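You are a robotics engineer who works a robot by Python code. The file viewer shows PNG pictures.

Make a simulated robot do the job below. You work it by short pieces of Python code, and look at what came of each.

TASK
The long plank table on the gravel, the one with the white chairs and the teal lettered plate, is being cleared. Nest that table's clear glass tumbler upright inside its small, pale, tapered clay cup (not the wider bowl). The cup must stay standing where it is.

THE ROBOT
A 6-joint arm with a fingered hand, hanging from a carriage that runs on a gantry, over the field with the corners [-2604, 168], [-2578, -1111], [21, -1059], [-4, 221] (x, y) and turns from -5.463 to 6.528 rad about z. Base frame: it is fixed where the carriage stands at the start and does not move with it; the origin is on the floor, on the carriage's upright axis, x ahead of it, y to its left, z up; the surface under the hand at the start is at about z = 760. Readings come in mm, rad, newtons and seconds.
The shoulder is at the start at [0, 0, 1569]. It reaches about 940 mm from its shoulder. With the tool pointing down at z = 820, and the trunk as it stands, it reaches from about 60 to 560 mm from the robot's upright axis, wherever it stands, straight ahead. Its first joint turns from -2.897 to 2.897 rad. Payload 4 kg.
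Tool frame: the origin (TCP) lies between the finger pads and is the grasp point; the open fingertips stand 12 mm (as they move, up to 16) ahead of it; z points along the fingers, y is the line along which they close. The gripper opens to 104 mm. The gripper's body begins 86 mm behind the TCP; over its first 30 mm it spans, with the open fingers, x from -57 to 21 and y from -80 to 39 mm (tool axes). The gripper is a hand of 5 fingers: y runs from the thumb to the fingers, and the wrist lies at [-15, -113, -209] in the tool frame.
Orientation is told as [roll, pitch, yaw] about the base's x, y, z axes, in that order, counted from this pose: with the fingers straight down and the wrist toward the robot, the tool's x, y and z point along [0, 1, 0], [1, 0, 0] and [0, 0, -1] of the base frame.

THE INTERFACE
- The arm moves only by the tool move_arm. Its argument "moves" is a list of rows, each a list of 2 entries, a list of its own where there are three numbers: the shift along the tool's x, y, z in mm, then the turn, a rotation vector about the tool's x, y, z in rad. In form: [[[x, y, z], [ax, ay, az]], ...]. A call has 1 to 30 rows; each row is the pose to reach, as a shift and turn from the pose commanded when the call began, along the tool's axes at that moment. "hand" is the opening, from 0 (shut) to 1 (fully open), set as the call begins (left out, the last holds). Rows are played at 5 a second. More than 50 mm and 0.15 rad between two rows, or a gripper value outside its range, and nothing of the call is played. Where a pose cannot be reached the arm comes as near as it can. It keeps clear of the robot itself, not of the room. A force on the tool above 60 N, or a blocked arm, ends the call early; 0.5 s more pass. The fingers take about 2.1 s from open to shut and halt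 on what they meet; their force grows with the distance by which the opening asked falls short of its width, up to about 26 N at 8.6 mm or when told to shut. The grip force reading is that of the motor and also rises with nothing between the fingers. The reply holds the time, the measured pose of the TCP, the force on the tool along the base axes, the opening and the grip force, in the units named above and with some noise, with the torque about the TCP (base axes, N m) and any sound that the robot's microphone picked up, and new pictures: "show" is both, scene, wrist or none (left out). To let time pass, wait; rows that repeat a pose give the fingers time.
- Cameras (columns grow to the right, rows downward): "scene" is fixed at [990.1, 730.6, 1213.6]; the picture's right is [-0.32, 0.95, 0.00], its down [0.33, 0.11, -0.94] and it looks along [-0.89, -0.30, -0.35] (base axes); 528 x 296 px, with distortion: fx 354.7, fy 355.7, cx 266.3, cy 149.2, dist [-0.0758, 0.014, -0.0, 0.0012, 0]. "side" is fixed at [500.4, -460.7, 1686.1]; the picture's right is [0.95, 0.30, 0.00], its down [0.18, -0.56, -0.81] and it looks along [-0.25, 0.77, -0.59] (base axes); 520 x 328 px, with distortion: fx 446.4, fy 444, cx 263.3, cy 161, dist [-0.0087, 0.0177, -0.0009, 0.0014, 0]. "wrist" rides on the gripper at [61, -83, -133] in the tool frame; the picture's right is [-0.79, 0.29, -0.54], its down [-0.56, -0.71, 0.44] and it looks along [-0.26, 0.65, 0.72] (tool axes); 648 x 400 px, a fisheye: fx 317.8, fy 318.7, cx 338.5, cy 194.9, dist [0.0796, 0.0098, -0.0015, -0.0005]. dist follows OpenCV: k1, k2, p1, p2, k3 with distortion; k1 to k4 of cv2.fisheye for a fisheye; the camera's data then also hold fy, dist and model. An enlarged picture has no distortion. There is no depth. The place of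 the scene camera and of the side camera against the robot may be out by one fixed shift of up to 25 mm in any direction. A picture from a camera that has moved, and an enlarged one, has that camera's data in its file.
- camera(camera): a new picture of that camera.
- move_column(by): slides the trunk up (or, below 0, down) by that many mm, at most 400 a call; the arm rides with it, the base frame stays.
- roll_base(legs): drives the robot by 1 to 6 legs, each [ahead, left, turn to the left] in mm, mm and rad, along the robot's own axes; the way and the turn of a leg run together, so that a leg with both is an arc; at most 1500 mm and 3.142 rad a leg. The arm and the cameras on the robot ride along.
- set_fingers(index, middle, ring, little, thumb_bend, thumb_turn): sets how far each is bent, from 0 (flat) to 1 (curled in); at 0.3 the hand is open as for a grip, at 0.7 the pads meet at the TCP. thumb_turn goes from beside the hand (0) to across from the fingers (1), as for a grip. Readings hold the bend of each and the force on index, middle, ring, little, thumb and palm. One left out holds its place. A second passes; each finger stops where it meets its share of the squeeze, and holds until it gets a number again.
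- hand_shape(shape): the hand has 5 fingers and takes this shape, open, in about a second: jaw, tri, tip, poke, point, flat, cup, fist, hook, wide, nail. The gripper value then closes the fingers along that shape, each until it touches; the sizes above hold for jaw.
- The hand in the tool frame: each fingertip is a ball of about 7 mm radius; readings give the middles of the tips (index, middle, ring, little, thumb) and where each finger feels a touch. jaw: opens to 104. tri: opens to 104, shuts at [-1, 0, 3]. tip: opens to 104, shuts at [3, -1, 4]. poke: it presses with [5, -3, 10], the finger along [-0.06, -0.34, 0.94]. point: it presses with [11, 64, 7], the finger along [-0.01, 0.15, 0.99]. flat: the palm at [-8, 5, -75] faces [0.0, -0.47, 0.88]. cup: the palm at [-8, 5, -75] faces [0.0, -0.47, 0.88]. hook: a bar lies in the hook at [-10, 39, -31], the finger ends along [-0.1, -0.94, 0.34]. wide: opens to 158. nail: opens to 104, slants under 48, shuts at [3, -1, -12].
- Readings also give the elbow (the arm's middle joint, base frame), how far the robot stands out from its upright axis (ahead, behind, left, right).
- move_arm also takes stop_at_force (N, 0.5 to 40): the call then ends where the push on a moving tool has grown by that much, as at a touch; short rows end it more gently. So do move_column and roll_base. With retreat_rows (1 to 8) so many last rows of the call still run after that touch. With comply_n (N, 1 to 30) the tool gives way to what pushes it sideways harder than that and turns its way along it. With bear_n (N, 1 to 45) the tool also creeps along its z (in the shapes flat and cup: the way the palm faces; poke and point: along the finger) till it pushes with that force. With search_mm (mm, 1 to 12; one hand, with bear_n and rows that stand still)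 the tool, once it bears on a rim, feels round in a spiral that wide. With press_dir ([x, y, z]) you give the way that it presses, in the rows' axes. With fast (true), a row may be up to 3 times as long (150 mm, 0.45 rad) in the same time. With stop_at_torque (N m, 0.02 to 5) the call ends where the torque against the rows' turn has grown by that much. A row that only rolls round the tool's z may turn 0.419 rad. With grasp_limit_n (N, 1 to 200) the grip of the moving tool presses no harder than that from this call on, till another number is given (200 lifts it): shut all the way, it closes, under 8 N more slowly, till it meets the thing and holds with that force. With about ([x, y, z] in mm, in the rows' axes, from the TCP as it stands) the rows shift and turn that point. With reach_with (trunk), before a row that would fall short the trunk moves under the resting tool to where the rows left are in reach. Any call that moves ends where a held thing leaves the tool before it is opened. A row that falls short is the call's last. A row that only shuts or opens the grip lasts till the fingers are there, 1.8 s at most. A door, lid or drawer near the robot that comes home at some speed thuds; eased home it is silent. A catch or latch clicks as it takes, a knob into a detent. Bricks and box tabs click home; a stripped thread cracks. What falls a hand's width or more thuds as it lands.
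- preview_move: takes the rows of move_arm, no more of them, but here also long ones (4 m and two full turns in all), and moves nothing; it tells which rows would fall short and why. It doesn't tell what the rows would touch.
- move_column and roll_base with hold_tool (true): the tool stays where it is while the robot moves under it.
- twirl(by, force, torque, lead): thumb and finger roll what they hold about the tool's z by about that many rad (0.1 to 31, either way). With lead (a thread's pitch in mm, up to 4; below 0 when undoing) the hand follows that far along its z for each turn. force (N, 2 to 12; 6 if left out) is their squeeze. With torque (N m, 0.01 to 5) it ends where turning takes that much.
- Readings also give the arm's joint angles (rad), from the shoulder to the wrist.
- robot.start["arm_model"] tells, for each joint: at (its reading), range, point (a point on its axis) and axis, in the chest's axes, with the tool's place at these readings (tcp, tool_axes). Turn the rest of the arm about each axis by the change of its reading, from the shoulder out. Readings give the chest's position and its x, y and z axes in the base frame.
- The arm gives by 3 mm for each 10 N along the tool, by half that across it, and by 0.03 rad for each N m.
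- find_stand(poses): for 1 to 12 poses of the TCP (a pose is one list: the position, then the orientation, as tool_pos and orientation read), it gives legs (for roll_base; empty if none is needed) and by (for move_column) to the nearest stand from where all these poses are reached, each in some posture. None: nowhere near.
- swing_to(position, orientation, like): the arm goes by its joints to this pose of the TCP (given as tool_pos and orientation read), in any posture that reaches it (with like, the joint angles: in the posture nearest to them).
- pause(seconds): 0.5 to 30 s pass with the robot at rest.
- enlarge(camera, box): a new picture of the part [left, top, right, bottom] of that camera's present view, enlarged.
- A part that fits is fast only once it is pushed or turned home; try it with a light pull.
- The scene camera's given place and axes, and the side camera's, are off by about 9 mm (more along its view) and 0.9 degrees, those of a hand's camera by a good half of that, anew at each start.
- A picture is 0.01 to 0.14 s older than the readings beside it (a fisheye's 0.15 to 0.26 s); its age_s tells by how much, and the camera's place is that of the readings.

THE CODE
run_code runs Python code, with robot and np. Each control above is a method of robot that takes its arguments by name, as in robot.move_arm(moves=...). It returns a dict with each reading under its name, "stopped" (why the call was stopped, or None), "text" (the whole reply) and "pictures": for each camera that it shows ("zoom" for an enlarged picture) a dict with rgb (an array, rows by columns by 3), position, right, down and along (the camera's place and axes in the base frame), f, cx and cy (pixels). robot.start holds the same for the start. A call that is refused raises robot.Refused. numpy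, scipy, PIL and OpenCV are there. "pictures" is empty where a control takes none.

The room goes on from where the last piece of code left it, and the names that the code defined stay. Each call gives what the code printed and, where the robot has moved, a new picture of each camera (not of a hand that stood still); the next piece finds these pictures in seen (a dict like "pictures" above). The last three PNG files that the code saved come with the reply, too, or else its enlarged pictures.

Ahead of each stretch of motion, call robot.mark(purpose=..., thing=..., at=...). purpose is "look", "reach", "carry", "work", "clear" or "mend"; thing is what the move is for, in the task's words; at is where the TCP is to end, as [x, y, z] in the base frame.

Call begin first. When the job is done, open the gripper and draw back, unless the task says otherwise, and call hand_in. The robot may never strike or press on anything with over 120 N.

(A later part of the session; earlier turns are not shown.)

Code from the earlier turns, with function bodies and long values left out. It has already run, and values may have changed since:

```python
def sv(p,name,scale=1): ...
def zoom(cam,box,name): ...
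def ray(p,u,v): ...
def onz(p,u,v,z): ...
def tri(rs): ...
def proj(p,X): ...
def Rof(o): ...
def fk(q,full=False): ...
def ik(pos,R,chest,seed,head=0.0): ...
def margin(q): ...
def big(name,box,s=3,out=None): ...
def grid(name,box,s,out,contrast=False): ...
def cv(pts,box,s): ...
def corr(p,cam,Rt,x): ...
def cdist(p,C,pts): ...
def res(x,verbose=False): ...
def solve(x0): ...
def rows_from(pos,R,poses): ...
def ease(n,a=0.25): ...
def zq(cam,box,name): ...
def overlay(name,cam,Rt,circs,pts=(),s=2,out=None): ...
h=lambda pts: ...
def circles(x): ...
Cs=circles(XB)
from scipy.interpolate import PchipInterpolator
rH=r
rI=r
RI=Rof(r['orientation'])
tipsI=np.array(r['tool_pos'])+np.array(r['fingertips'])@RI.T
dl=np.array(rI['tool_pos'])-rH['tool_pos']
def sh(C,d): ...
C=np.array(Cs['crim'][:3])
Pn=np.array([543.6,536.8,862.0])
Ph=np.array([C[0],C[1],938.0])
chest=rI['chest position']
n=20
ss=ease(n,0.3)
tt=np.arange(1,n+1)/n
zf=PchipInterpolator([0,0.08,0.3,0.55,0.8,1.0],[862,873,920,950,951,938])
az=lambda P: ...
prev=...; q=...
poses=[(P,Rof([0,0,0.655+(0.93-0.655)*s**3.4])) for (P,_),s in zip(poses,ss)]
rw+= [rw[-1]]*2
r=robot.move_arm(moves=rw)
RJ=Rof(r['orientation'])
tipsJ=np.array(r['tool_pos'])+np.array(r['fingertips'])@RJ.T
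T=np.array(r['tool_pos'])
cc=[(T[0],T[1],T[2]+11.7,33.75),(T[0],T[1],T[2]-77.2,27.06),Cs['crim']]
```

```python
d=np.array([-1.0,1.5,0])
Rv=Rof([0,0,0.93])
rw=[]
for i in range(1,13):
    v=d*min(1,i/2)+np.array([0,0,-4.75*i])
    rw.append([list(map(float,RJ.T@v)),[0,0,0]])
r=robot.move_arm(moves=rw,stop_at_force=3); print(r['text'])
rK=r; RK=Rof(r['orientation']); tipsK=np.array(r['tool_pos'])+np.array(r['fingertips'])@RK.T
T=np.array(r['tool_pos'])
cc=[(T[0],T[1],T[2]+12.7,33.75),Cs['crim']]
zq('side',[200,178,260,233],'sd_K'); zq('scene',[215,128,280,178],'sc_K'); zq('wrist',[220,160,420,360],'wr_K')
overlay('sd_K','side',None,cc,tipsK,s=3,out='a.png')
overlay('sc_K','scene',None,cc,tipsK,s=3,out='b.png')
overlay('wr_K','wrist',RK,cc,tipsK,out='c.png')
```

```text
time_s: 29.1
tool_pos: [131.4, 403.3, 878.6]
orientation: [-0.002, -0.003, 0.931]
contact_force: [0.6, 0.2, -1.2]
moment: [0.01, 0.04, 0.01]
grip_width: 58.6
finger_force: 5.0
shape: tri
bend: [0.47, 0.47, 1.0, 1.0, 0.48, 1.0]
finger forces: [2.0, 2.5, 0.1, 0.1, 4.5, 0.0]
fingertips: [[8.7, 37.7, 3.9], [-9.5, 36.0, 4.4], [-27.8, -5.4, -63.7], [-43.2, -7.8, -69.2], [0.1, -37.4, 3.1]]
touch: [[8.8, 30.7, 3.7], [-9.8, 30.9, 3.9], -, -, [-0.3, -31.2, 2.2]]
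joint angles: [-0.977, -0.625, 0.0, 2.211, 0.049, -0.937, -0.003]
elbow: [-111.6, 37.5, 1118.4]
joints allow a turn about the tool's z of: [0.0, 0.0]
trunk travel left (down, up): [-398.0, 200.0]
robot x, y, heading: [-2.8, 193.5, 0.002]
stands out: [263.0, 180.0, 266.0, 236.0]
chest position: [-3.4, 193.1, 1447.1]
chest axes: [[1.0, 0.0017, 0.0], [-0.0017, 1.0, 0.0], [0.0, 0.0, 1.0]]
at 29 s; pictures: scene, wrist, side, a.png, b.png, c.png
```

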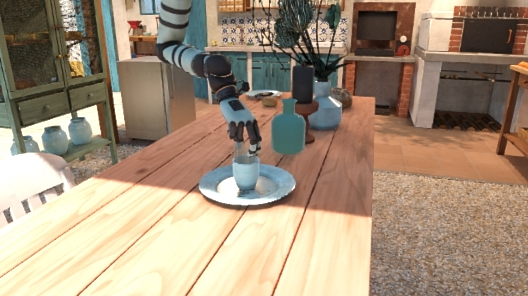

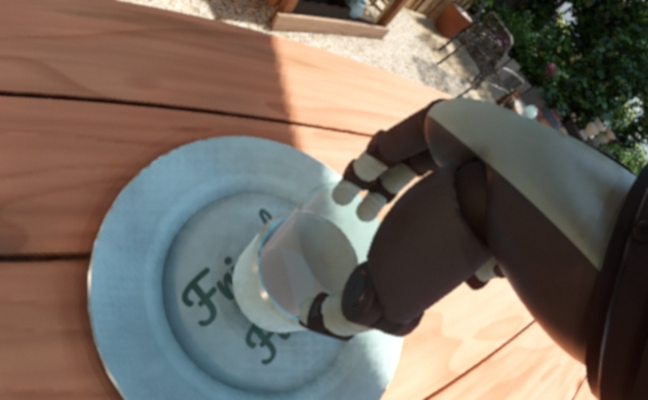

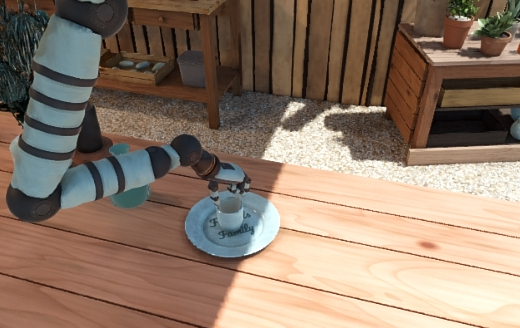

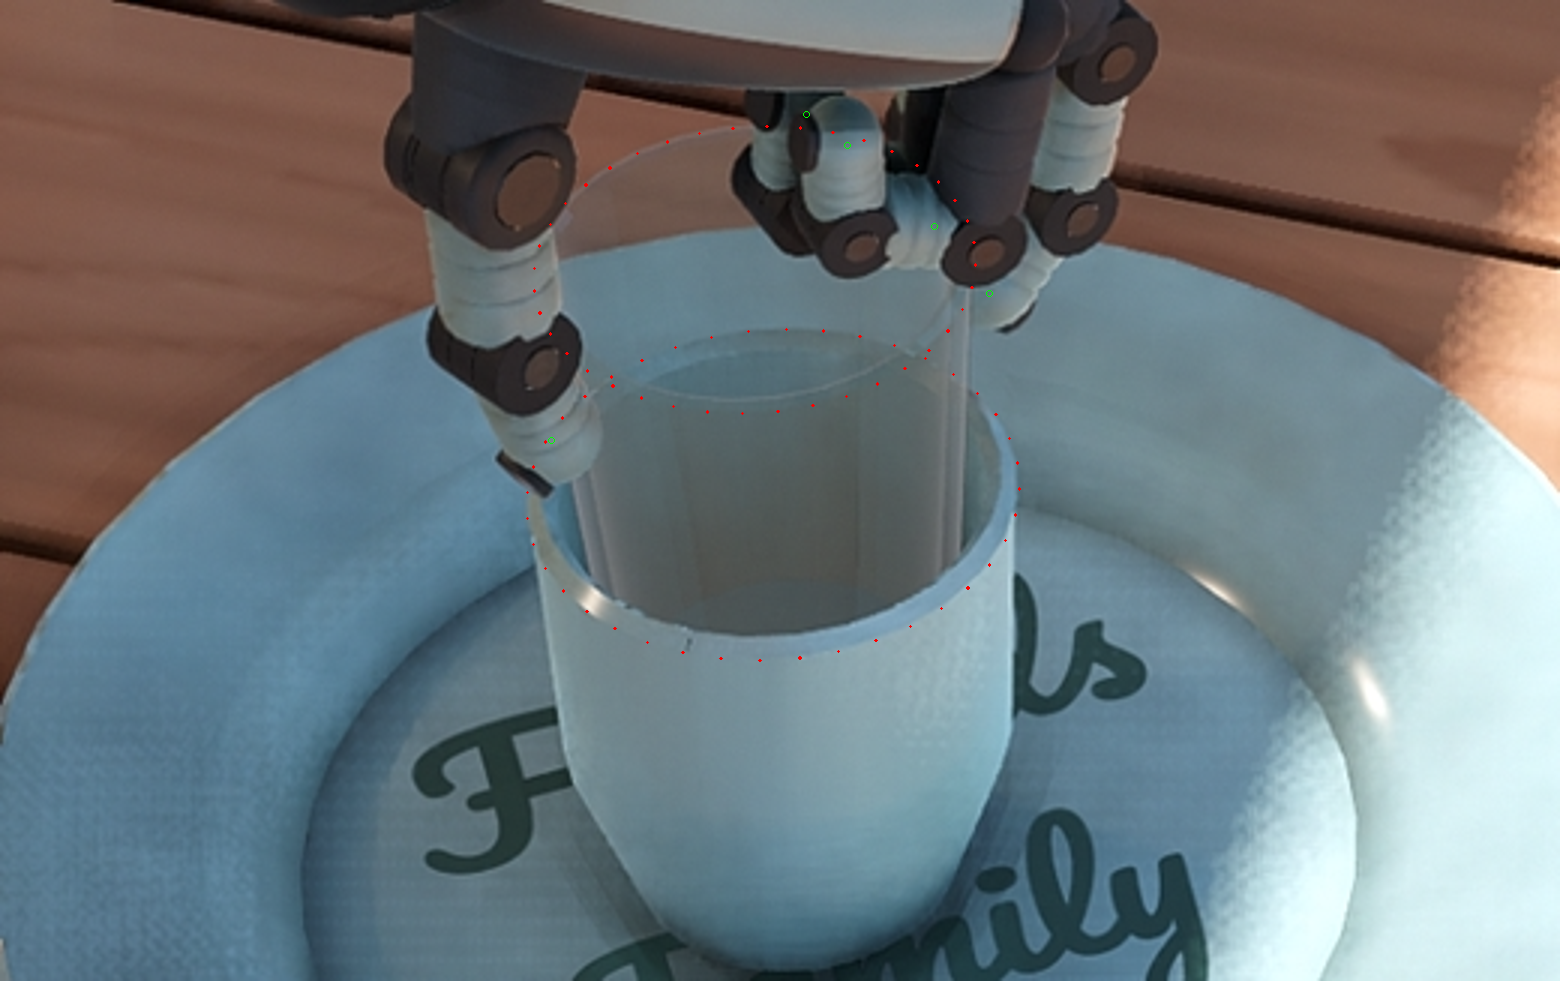

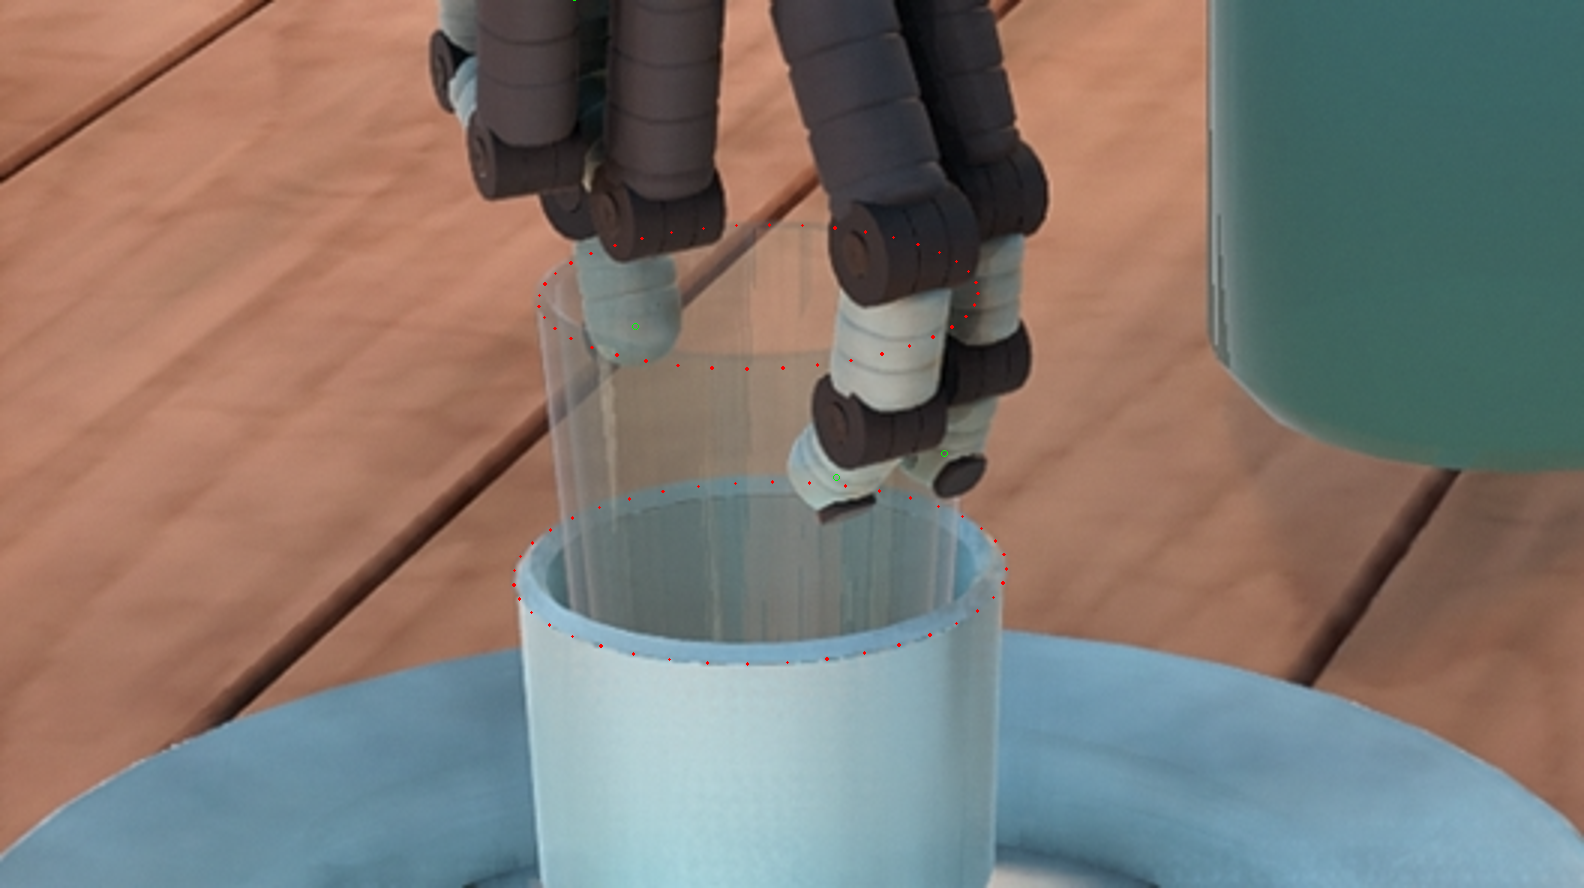

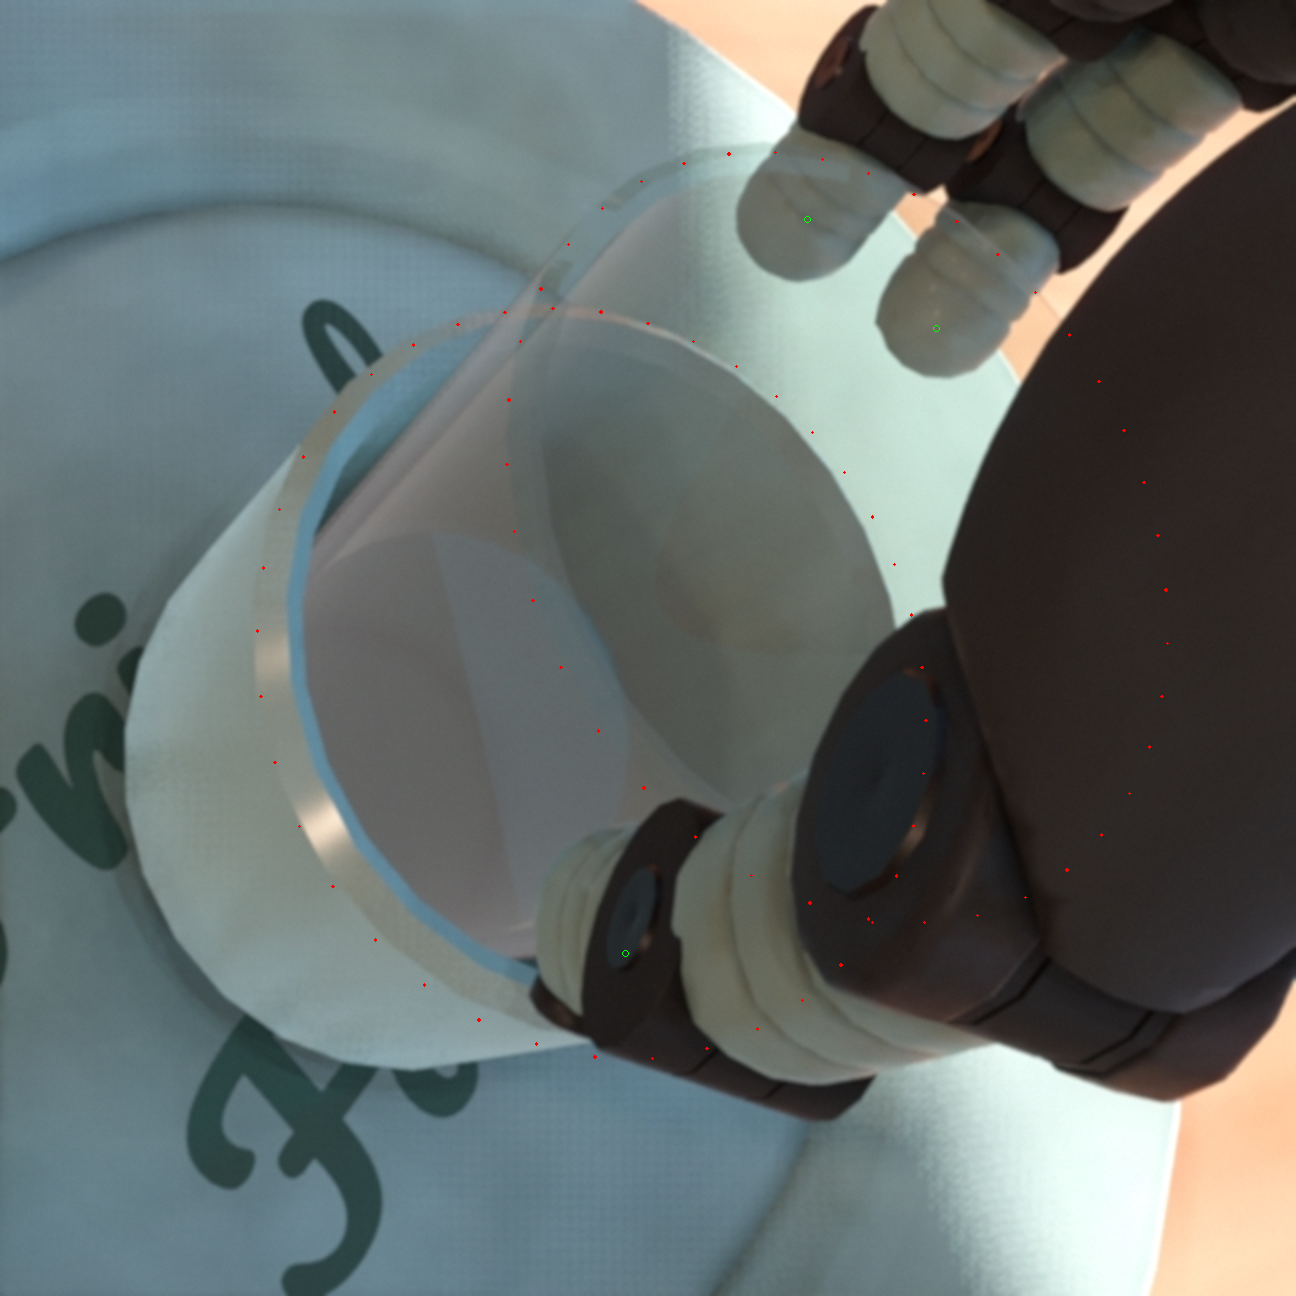

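```python
rw=[]
for i in range(1,18):
    v=np.array([0.6,-0.1,0])*min(1,i/3)+np.array([0,0,-1.27*i])
    rw.append([list(map(float,RK.T@v)),[0,0,0]])
r=robot.move_arm(moves=rw,stop_at_force=2.0); print(r['stopped']); print(r['text'])
rL=r; RL=Rof(r['orientation']); tipsL=np.array(r['tool_pos'])+np.array(r['fingertips'])@RL.T
T=np.array(r['tool_pos'])
cc=[(T[0],T[1],T[2]+12.7,33.75),Cs['crim']]
zq('side',[200,178,260,233],'sd_L'); zq('scene',[215,138,280,188],'sc_L'); zq('wrist',[220,160,420,360],'wr_L')
overlay('sd_L','side',None,cc,tipsL,s=2,out='a.png')
overlay('sc_L','scene',None,cc,tipsL,s=2,out='b.png')
overlay('wr_L','wrist',RL,cc,tipsL,s=1,out='c.png')
```

```text
stopped in row 16: the force on the tool changed by as much as was asked; the commanded pose now lies on the row's line, as far along as the tool got
time_s: 32.9
tool_pos: [131.3, 405.0, 862.3]
orientation: [-0.003, -0.003, 0.935]
contact_force: [0.1, 0.6, -0.3]
moment: [0.04, 0.01, 0.01]
grip_width: 58.1
finger_force: 5.2
shape: tri
bend: [0.47, 0.47, 1.0, 1.0, 0.49, 1.0]
finger forces: [2.2, 2.5, 0.0, 0.0, 4.6, 0.0]
fingertips: [[8.7, 37.7, 3.9], [-9.5, 36.0, 4.4], [-27.8, -5.4, -63.7], [-43.2, -7.8, -69.2], [0.1, -37.4, 3.1]]
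touch: [[9.3, 30.2, 4.0], [-9.9, 30.8, 2.4], -, -, [0.2, -31.0, 2.5]]
joint angles: [-0.967, -0.62, 0.0, 2.159, 0.035, -0.89, 0.0]
elbow: [-110.2, 38.7, 1117.4]
joints allow a turn about the tool's z of: [0.0, 0.0]
trunk travel left (down, up): [-397.0, 201.0]
robot x, y, heading: [-2.8, 193.5, 0.002]
stands out: [263.0, 181.0, 266.0, 233.0]
chest position: [-3.4, 193.1, 1447.0]
chest axes: [[1.0, 0.0017, 0.0], [-0.0017, 1.0, 0.0], [0.0, 0.0, 1.0]]
stopped in row 16: the force on the tool changed by as much as was asked; the commanded pose now lies on the row's line, as far along as the tool got
at 33 s; pictures: scene, wrist, side, a.png, b.png, c.png
```

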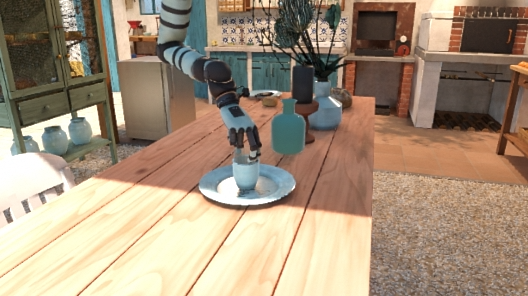

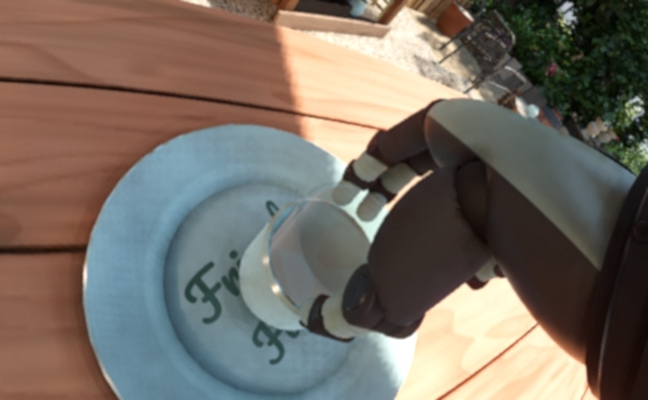

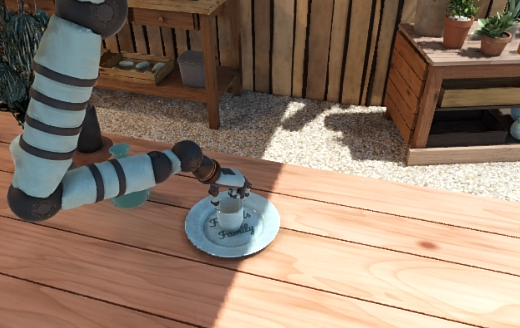

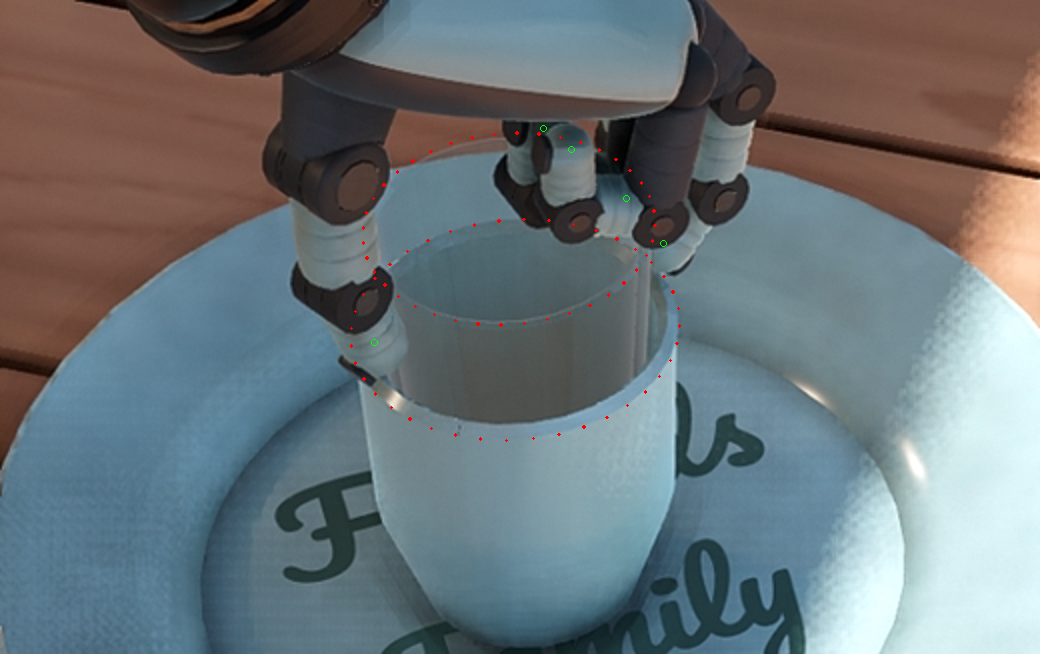

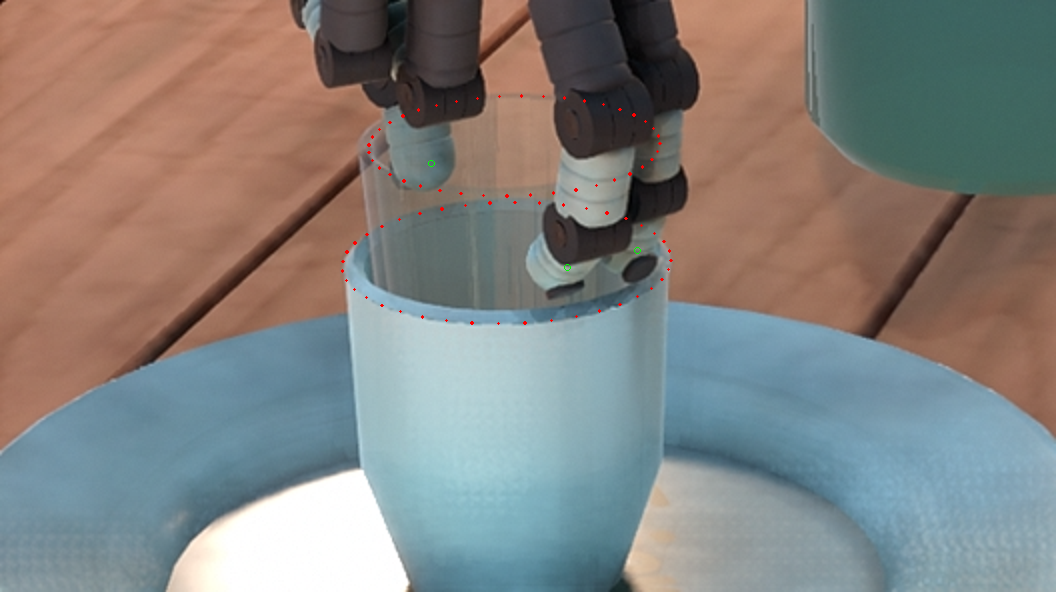

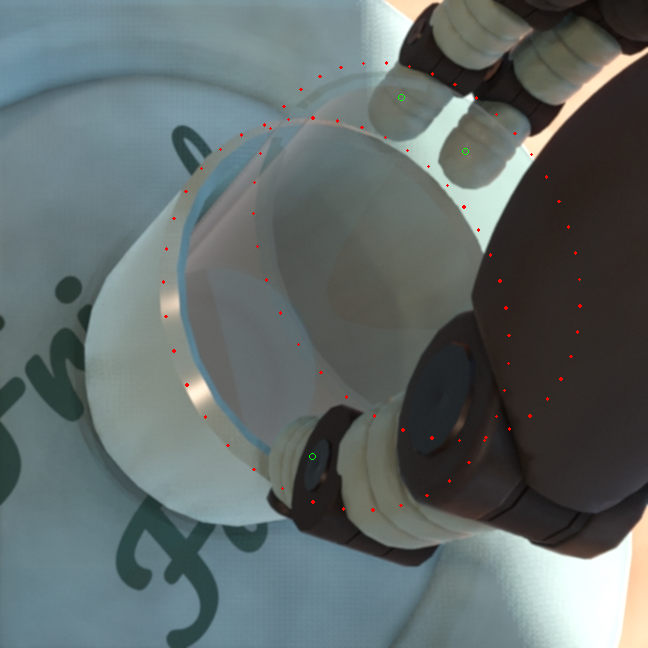

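```python
Pn=np.array(rL['tool_pos'])
path=[(0,0,0)]*3+[(0,0,4),(0,0,14),(0,0,30),(2,2,52),(10,12,78),(24,30,103),(40,50,124),(52,65,138),(57,71,144)]
poses=[(Pn+np.array(p),RL) for p in path]
q=np.array(rL['joint angles'])
for P,R in poses[3:]:
    q,e=ik(P,R,rL['chest position'],q); print(P,q,round(e,1))
rw=rows_from(Pn,RL,poses)
pv=robot.preview_move(moves=rw)['text']; print(pv)
if pv.startswith('every row'):
    robot.mark(purpose='clear',thing='clear glass tumbler',at=[float(a) for a in poses[-1][0]])
    r=robot.move_arm(moves=rw,hand=1.0); print(r['text'])
    zq('side',[200,185,260,240],'sd_M'); zq('scene',[215,138,280,200],'sc_M')
    cc=[(C[0],C[1],874,33.75),Cs['crim'],Cs['plate']]
    overlay('sd_M','side',None,cc,s=2,out='a.png')
    overlay('sc_M','scene',None,cc,s=3,out='b.png')
```

```text
[131.3 405.  866.3] [-0.99 -0.62  0.    2.17  0.06 -0.9  -0.  ] 0.0
[131.3 405.  876.3] [-0.99 -0.62  0.    2.2   0.06 -0.93 -0.01] 0.0
[131.3 405.  892.3] [-1.   -0.62  0.    2.25  0.08 -0.98 -0.01] 0.0
[133.3 407.  914.3] [-1.   -0.62  0.    2.32  0.09 -1.05 -0.02] 0.0
[141.3 417.  940.3] [-1.01 -0.57  0.    2.38  0.12 -1.16 -0.05] 0.0
[155.3 435.  965.3] [-1.1  -0.48  0.    2.41  0.36 -1.27 -0.22] 0.0
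[171.3 455.  986.3] [-0.91 -0.39  0.    2.42 -0.08 -1.38  0.06] 0.0
[ 183.3  470.  1000.3] [-0.93 -0.31  0.    2.41 -0.02 -1.45  0.01] 0.0
[ 188.3  476.  1006.3] [-0.93 -0.28  0.    2.41 -0.01 -1.48 -0.  ] 0.0
every row is in reach
fingertips at the last pose, as now bent (base frame): [[204.0, 509.0, 1002.0], [219.0, 498.0, 1002.0], [208.0, 454.0, 1070.0], [219.0, 442.0, 1075.0], [167.0, 444.0, 1003.0]]
time_s: 37.2
tool_pos: [187.4, 475.0, 1005.0]
orientation: [-0.003, -0.003, 0.935]
contact_force: [-0.5, 0.6, -0.3]
moment: [0.01, -0.01, 0.0]
grip_width: 102.6
finger_force: 0.1
shape: tri
bend: [0.31, 0.3, 0.95, 0.96, 0.29, 0.98]
finger forces: [0.1, 0.0, 0.0, 0.1, 0.1, 0.1]
fingertips: [[11.0, 56.4, 2.5], [-10.2, 58.6, 3.9], [-25.0, -6.8, -55.1], [-42.3, -9.9, -62.4], [-0.3, -58.7, 2.2]]
joint angles: [-0.93, -0.284, 0.0, 2.41, 0.01, -1.477, -0.012]
elbow: [-46.1, 137.3, 1075.6]
joints allow a turn about the tool's z of: [0.0, 0.0]
trunk travel left (down, up): [-397.0, 201.0]
robot x, y, heading: [-2.8, 193.5, 0.002]
stands out: [263.0, 120.0, 344.0, 139.0]
chest position: [-3.4, 193.0, 1447.1]
chest axes: [[1.0, 0.0017, 0.0], [-0.0017, 1.0, 0.0], [0.0, 0.0, 1.0]]
at 37 s; pictures: scene, wrist, side, sc_M.png, a.png, b.png
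```

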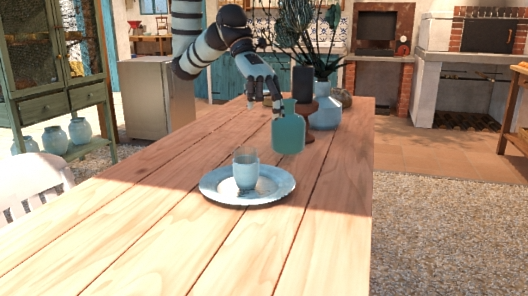

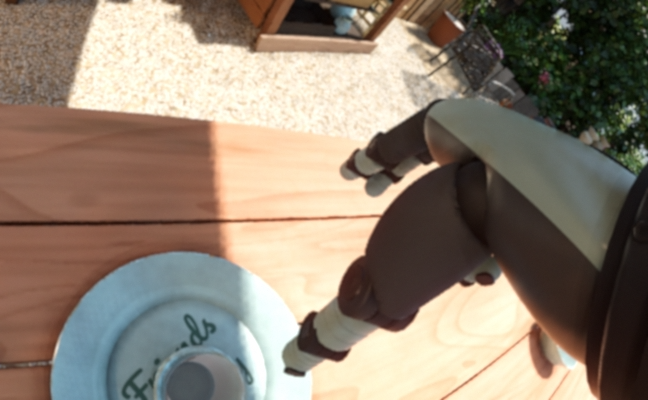

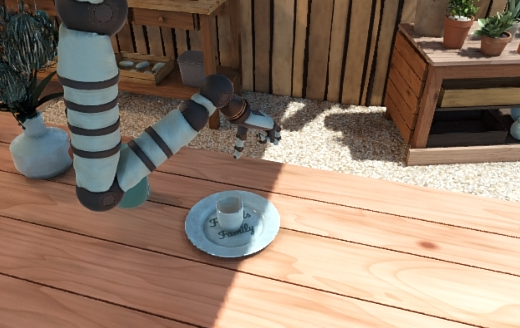

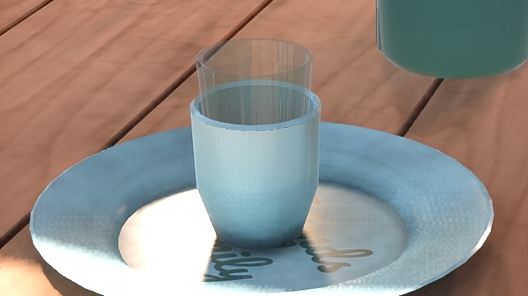

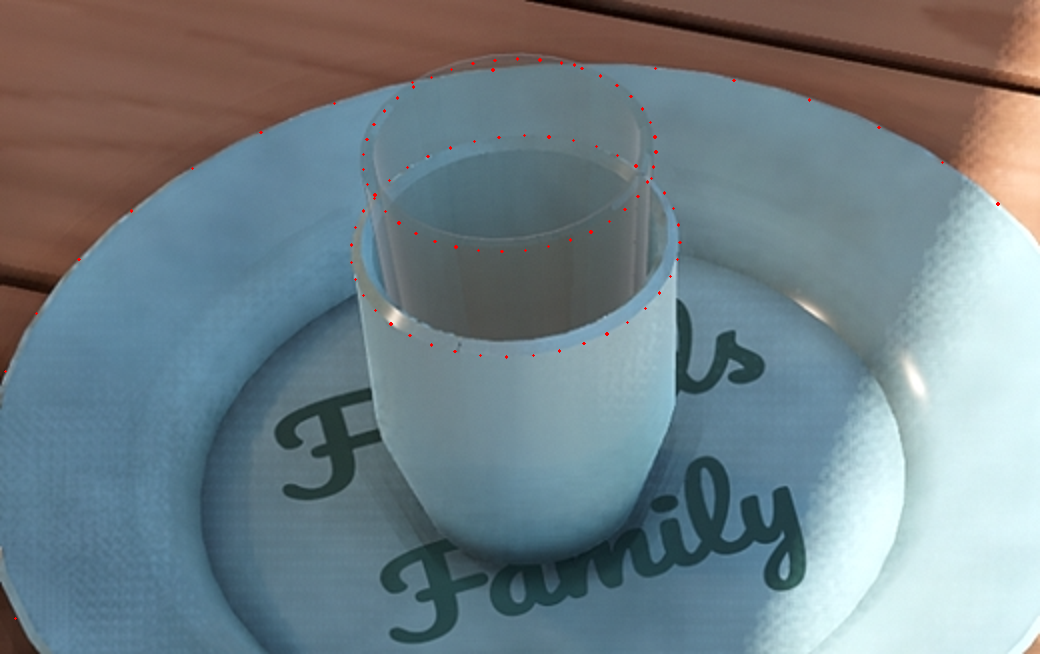

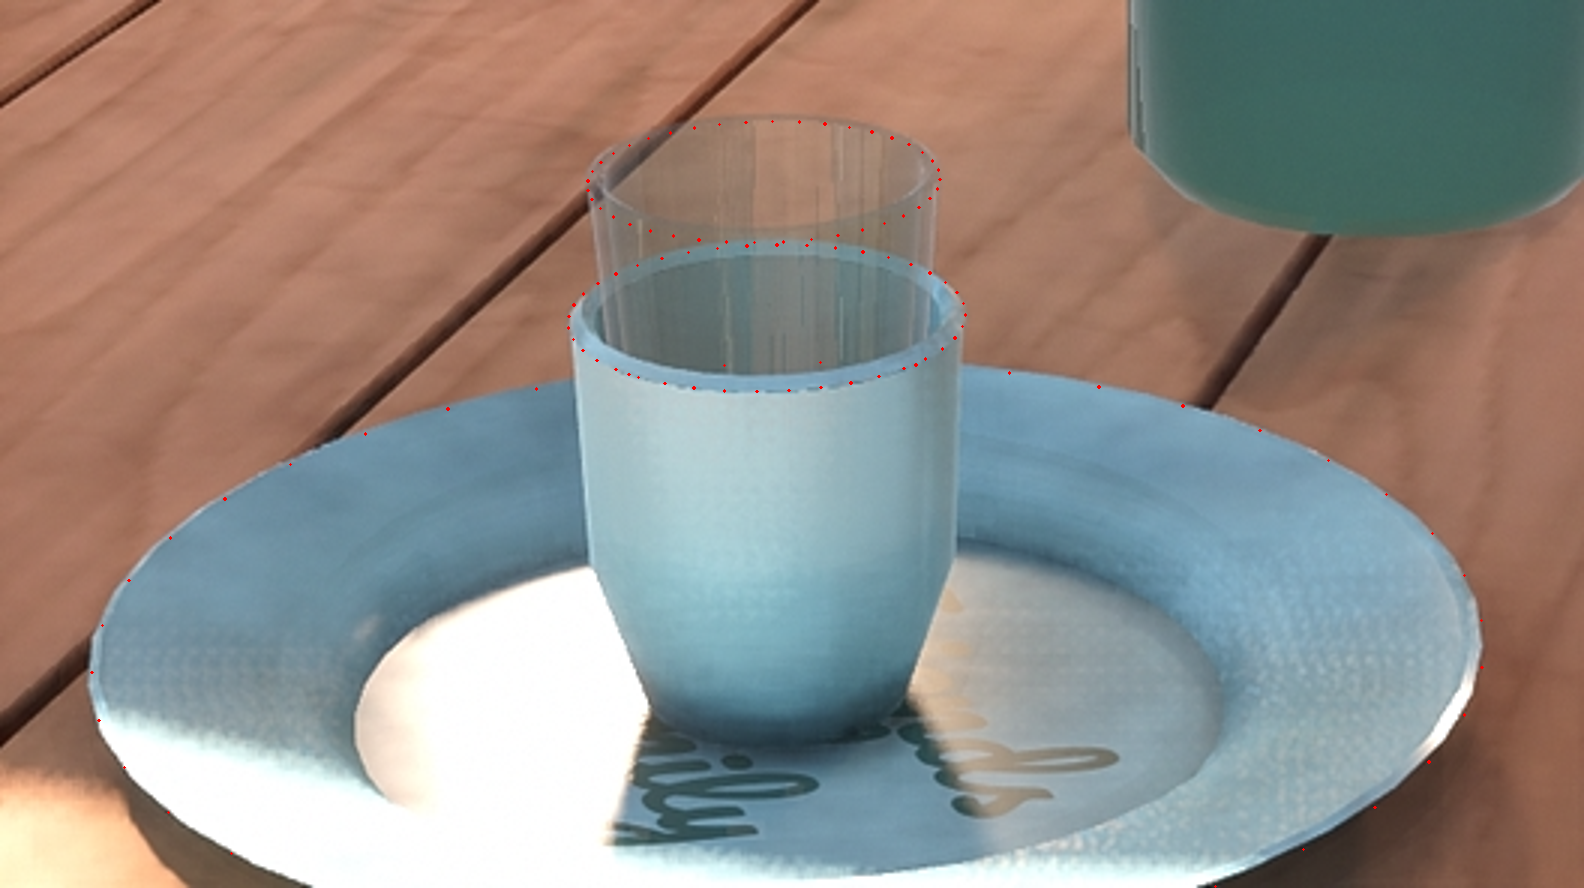

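Request:
hand_in()

```text
Handed in.
```

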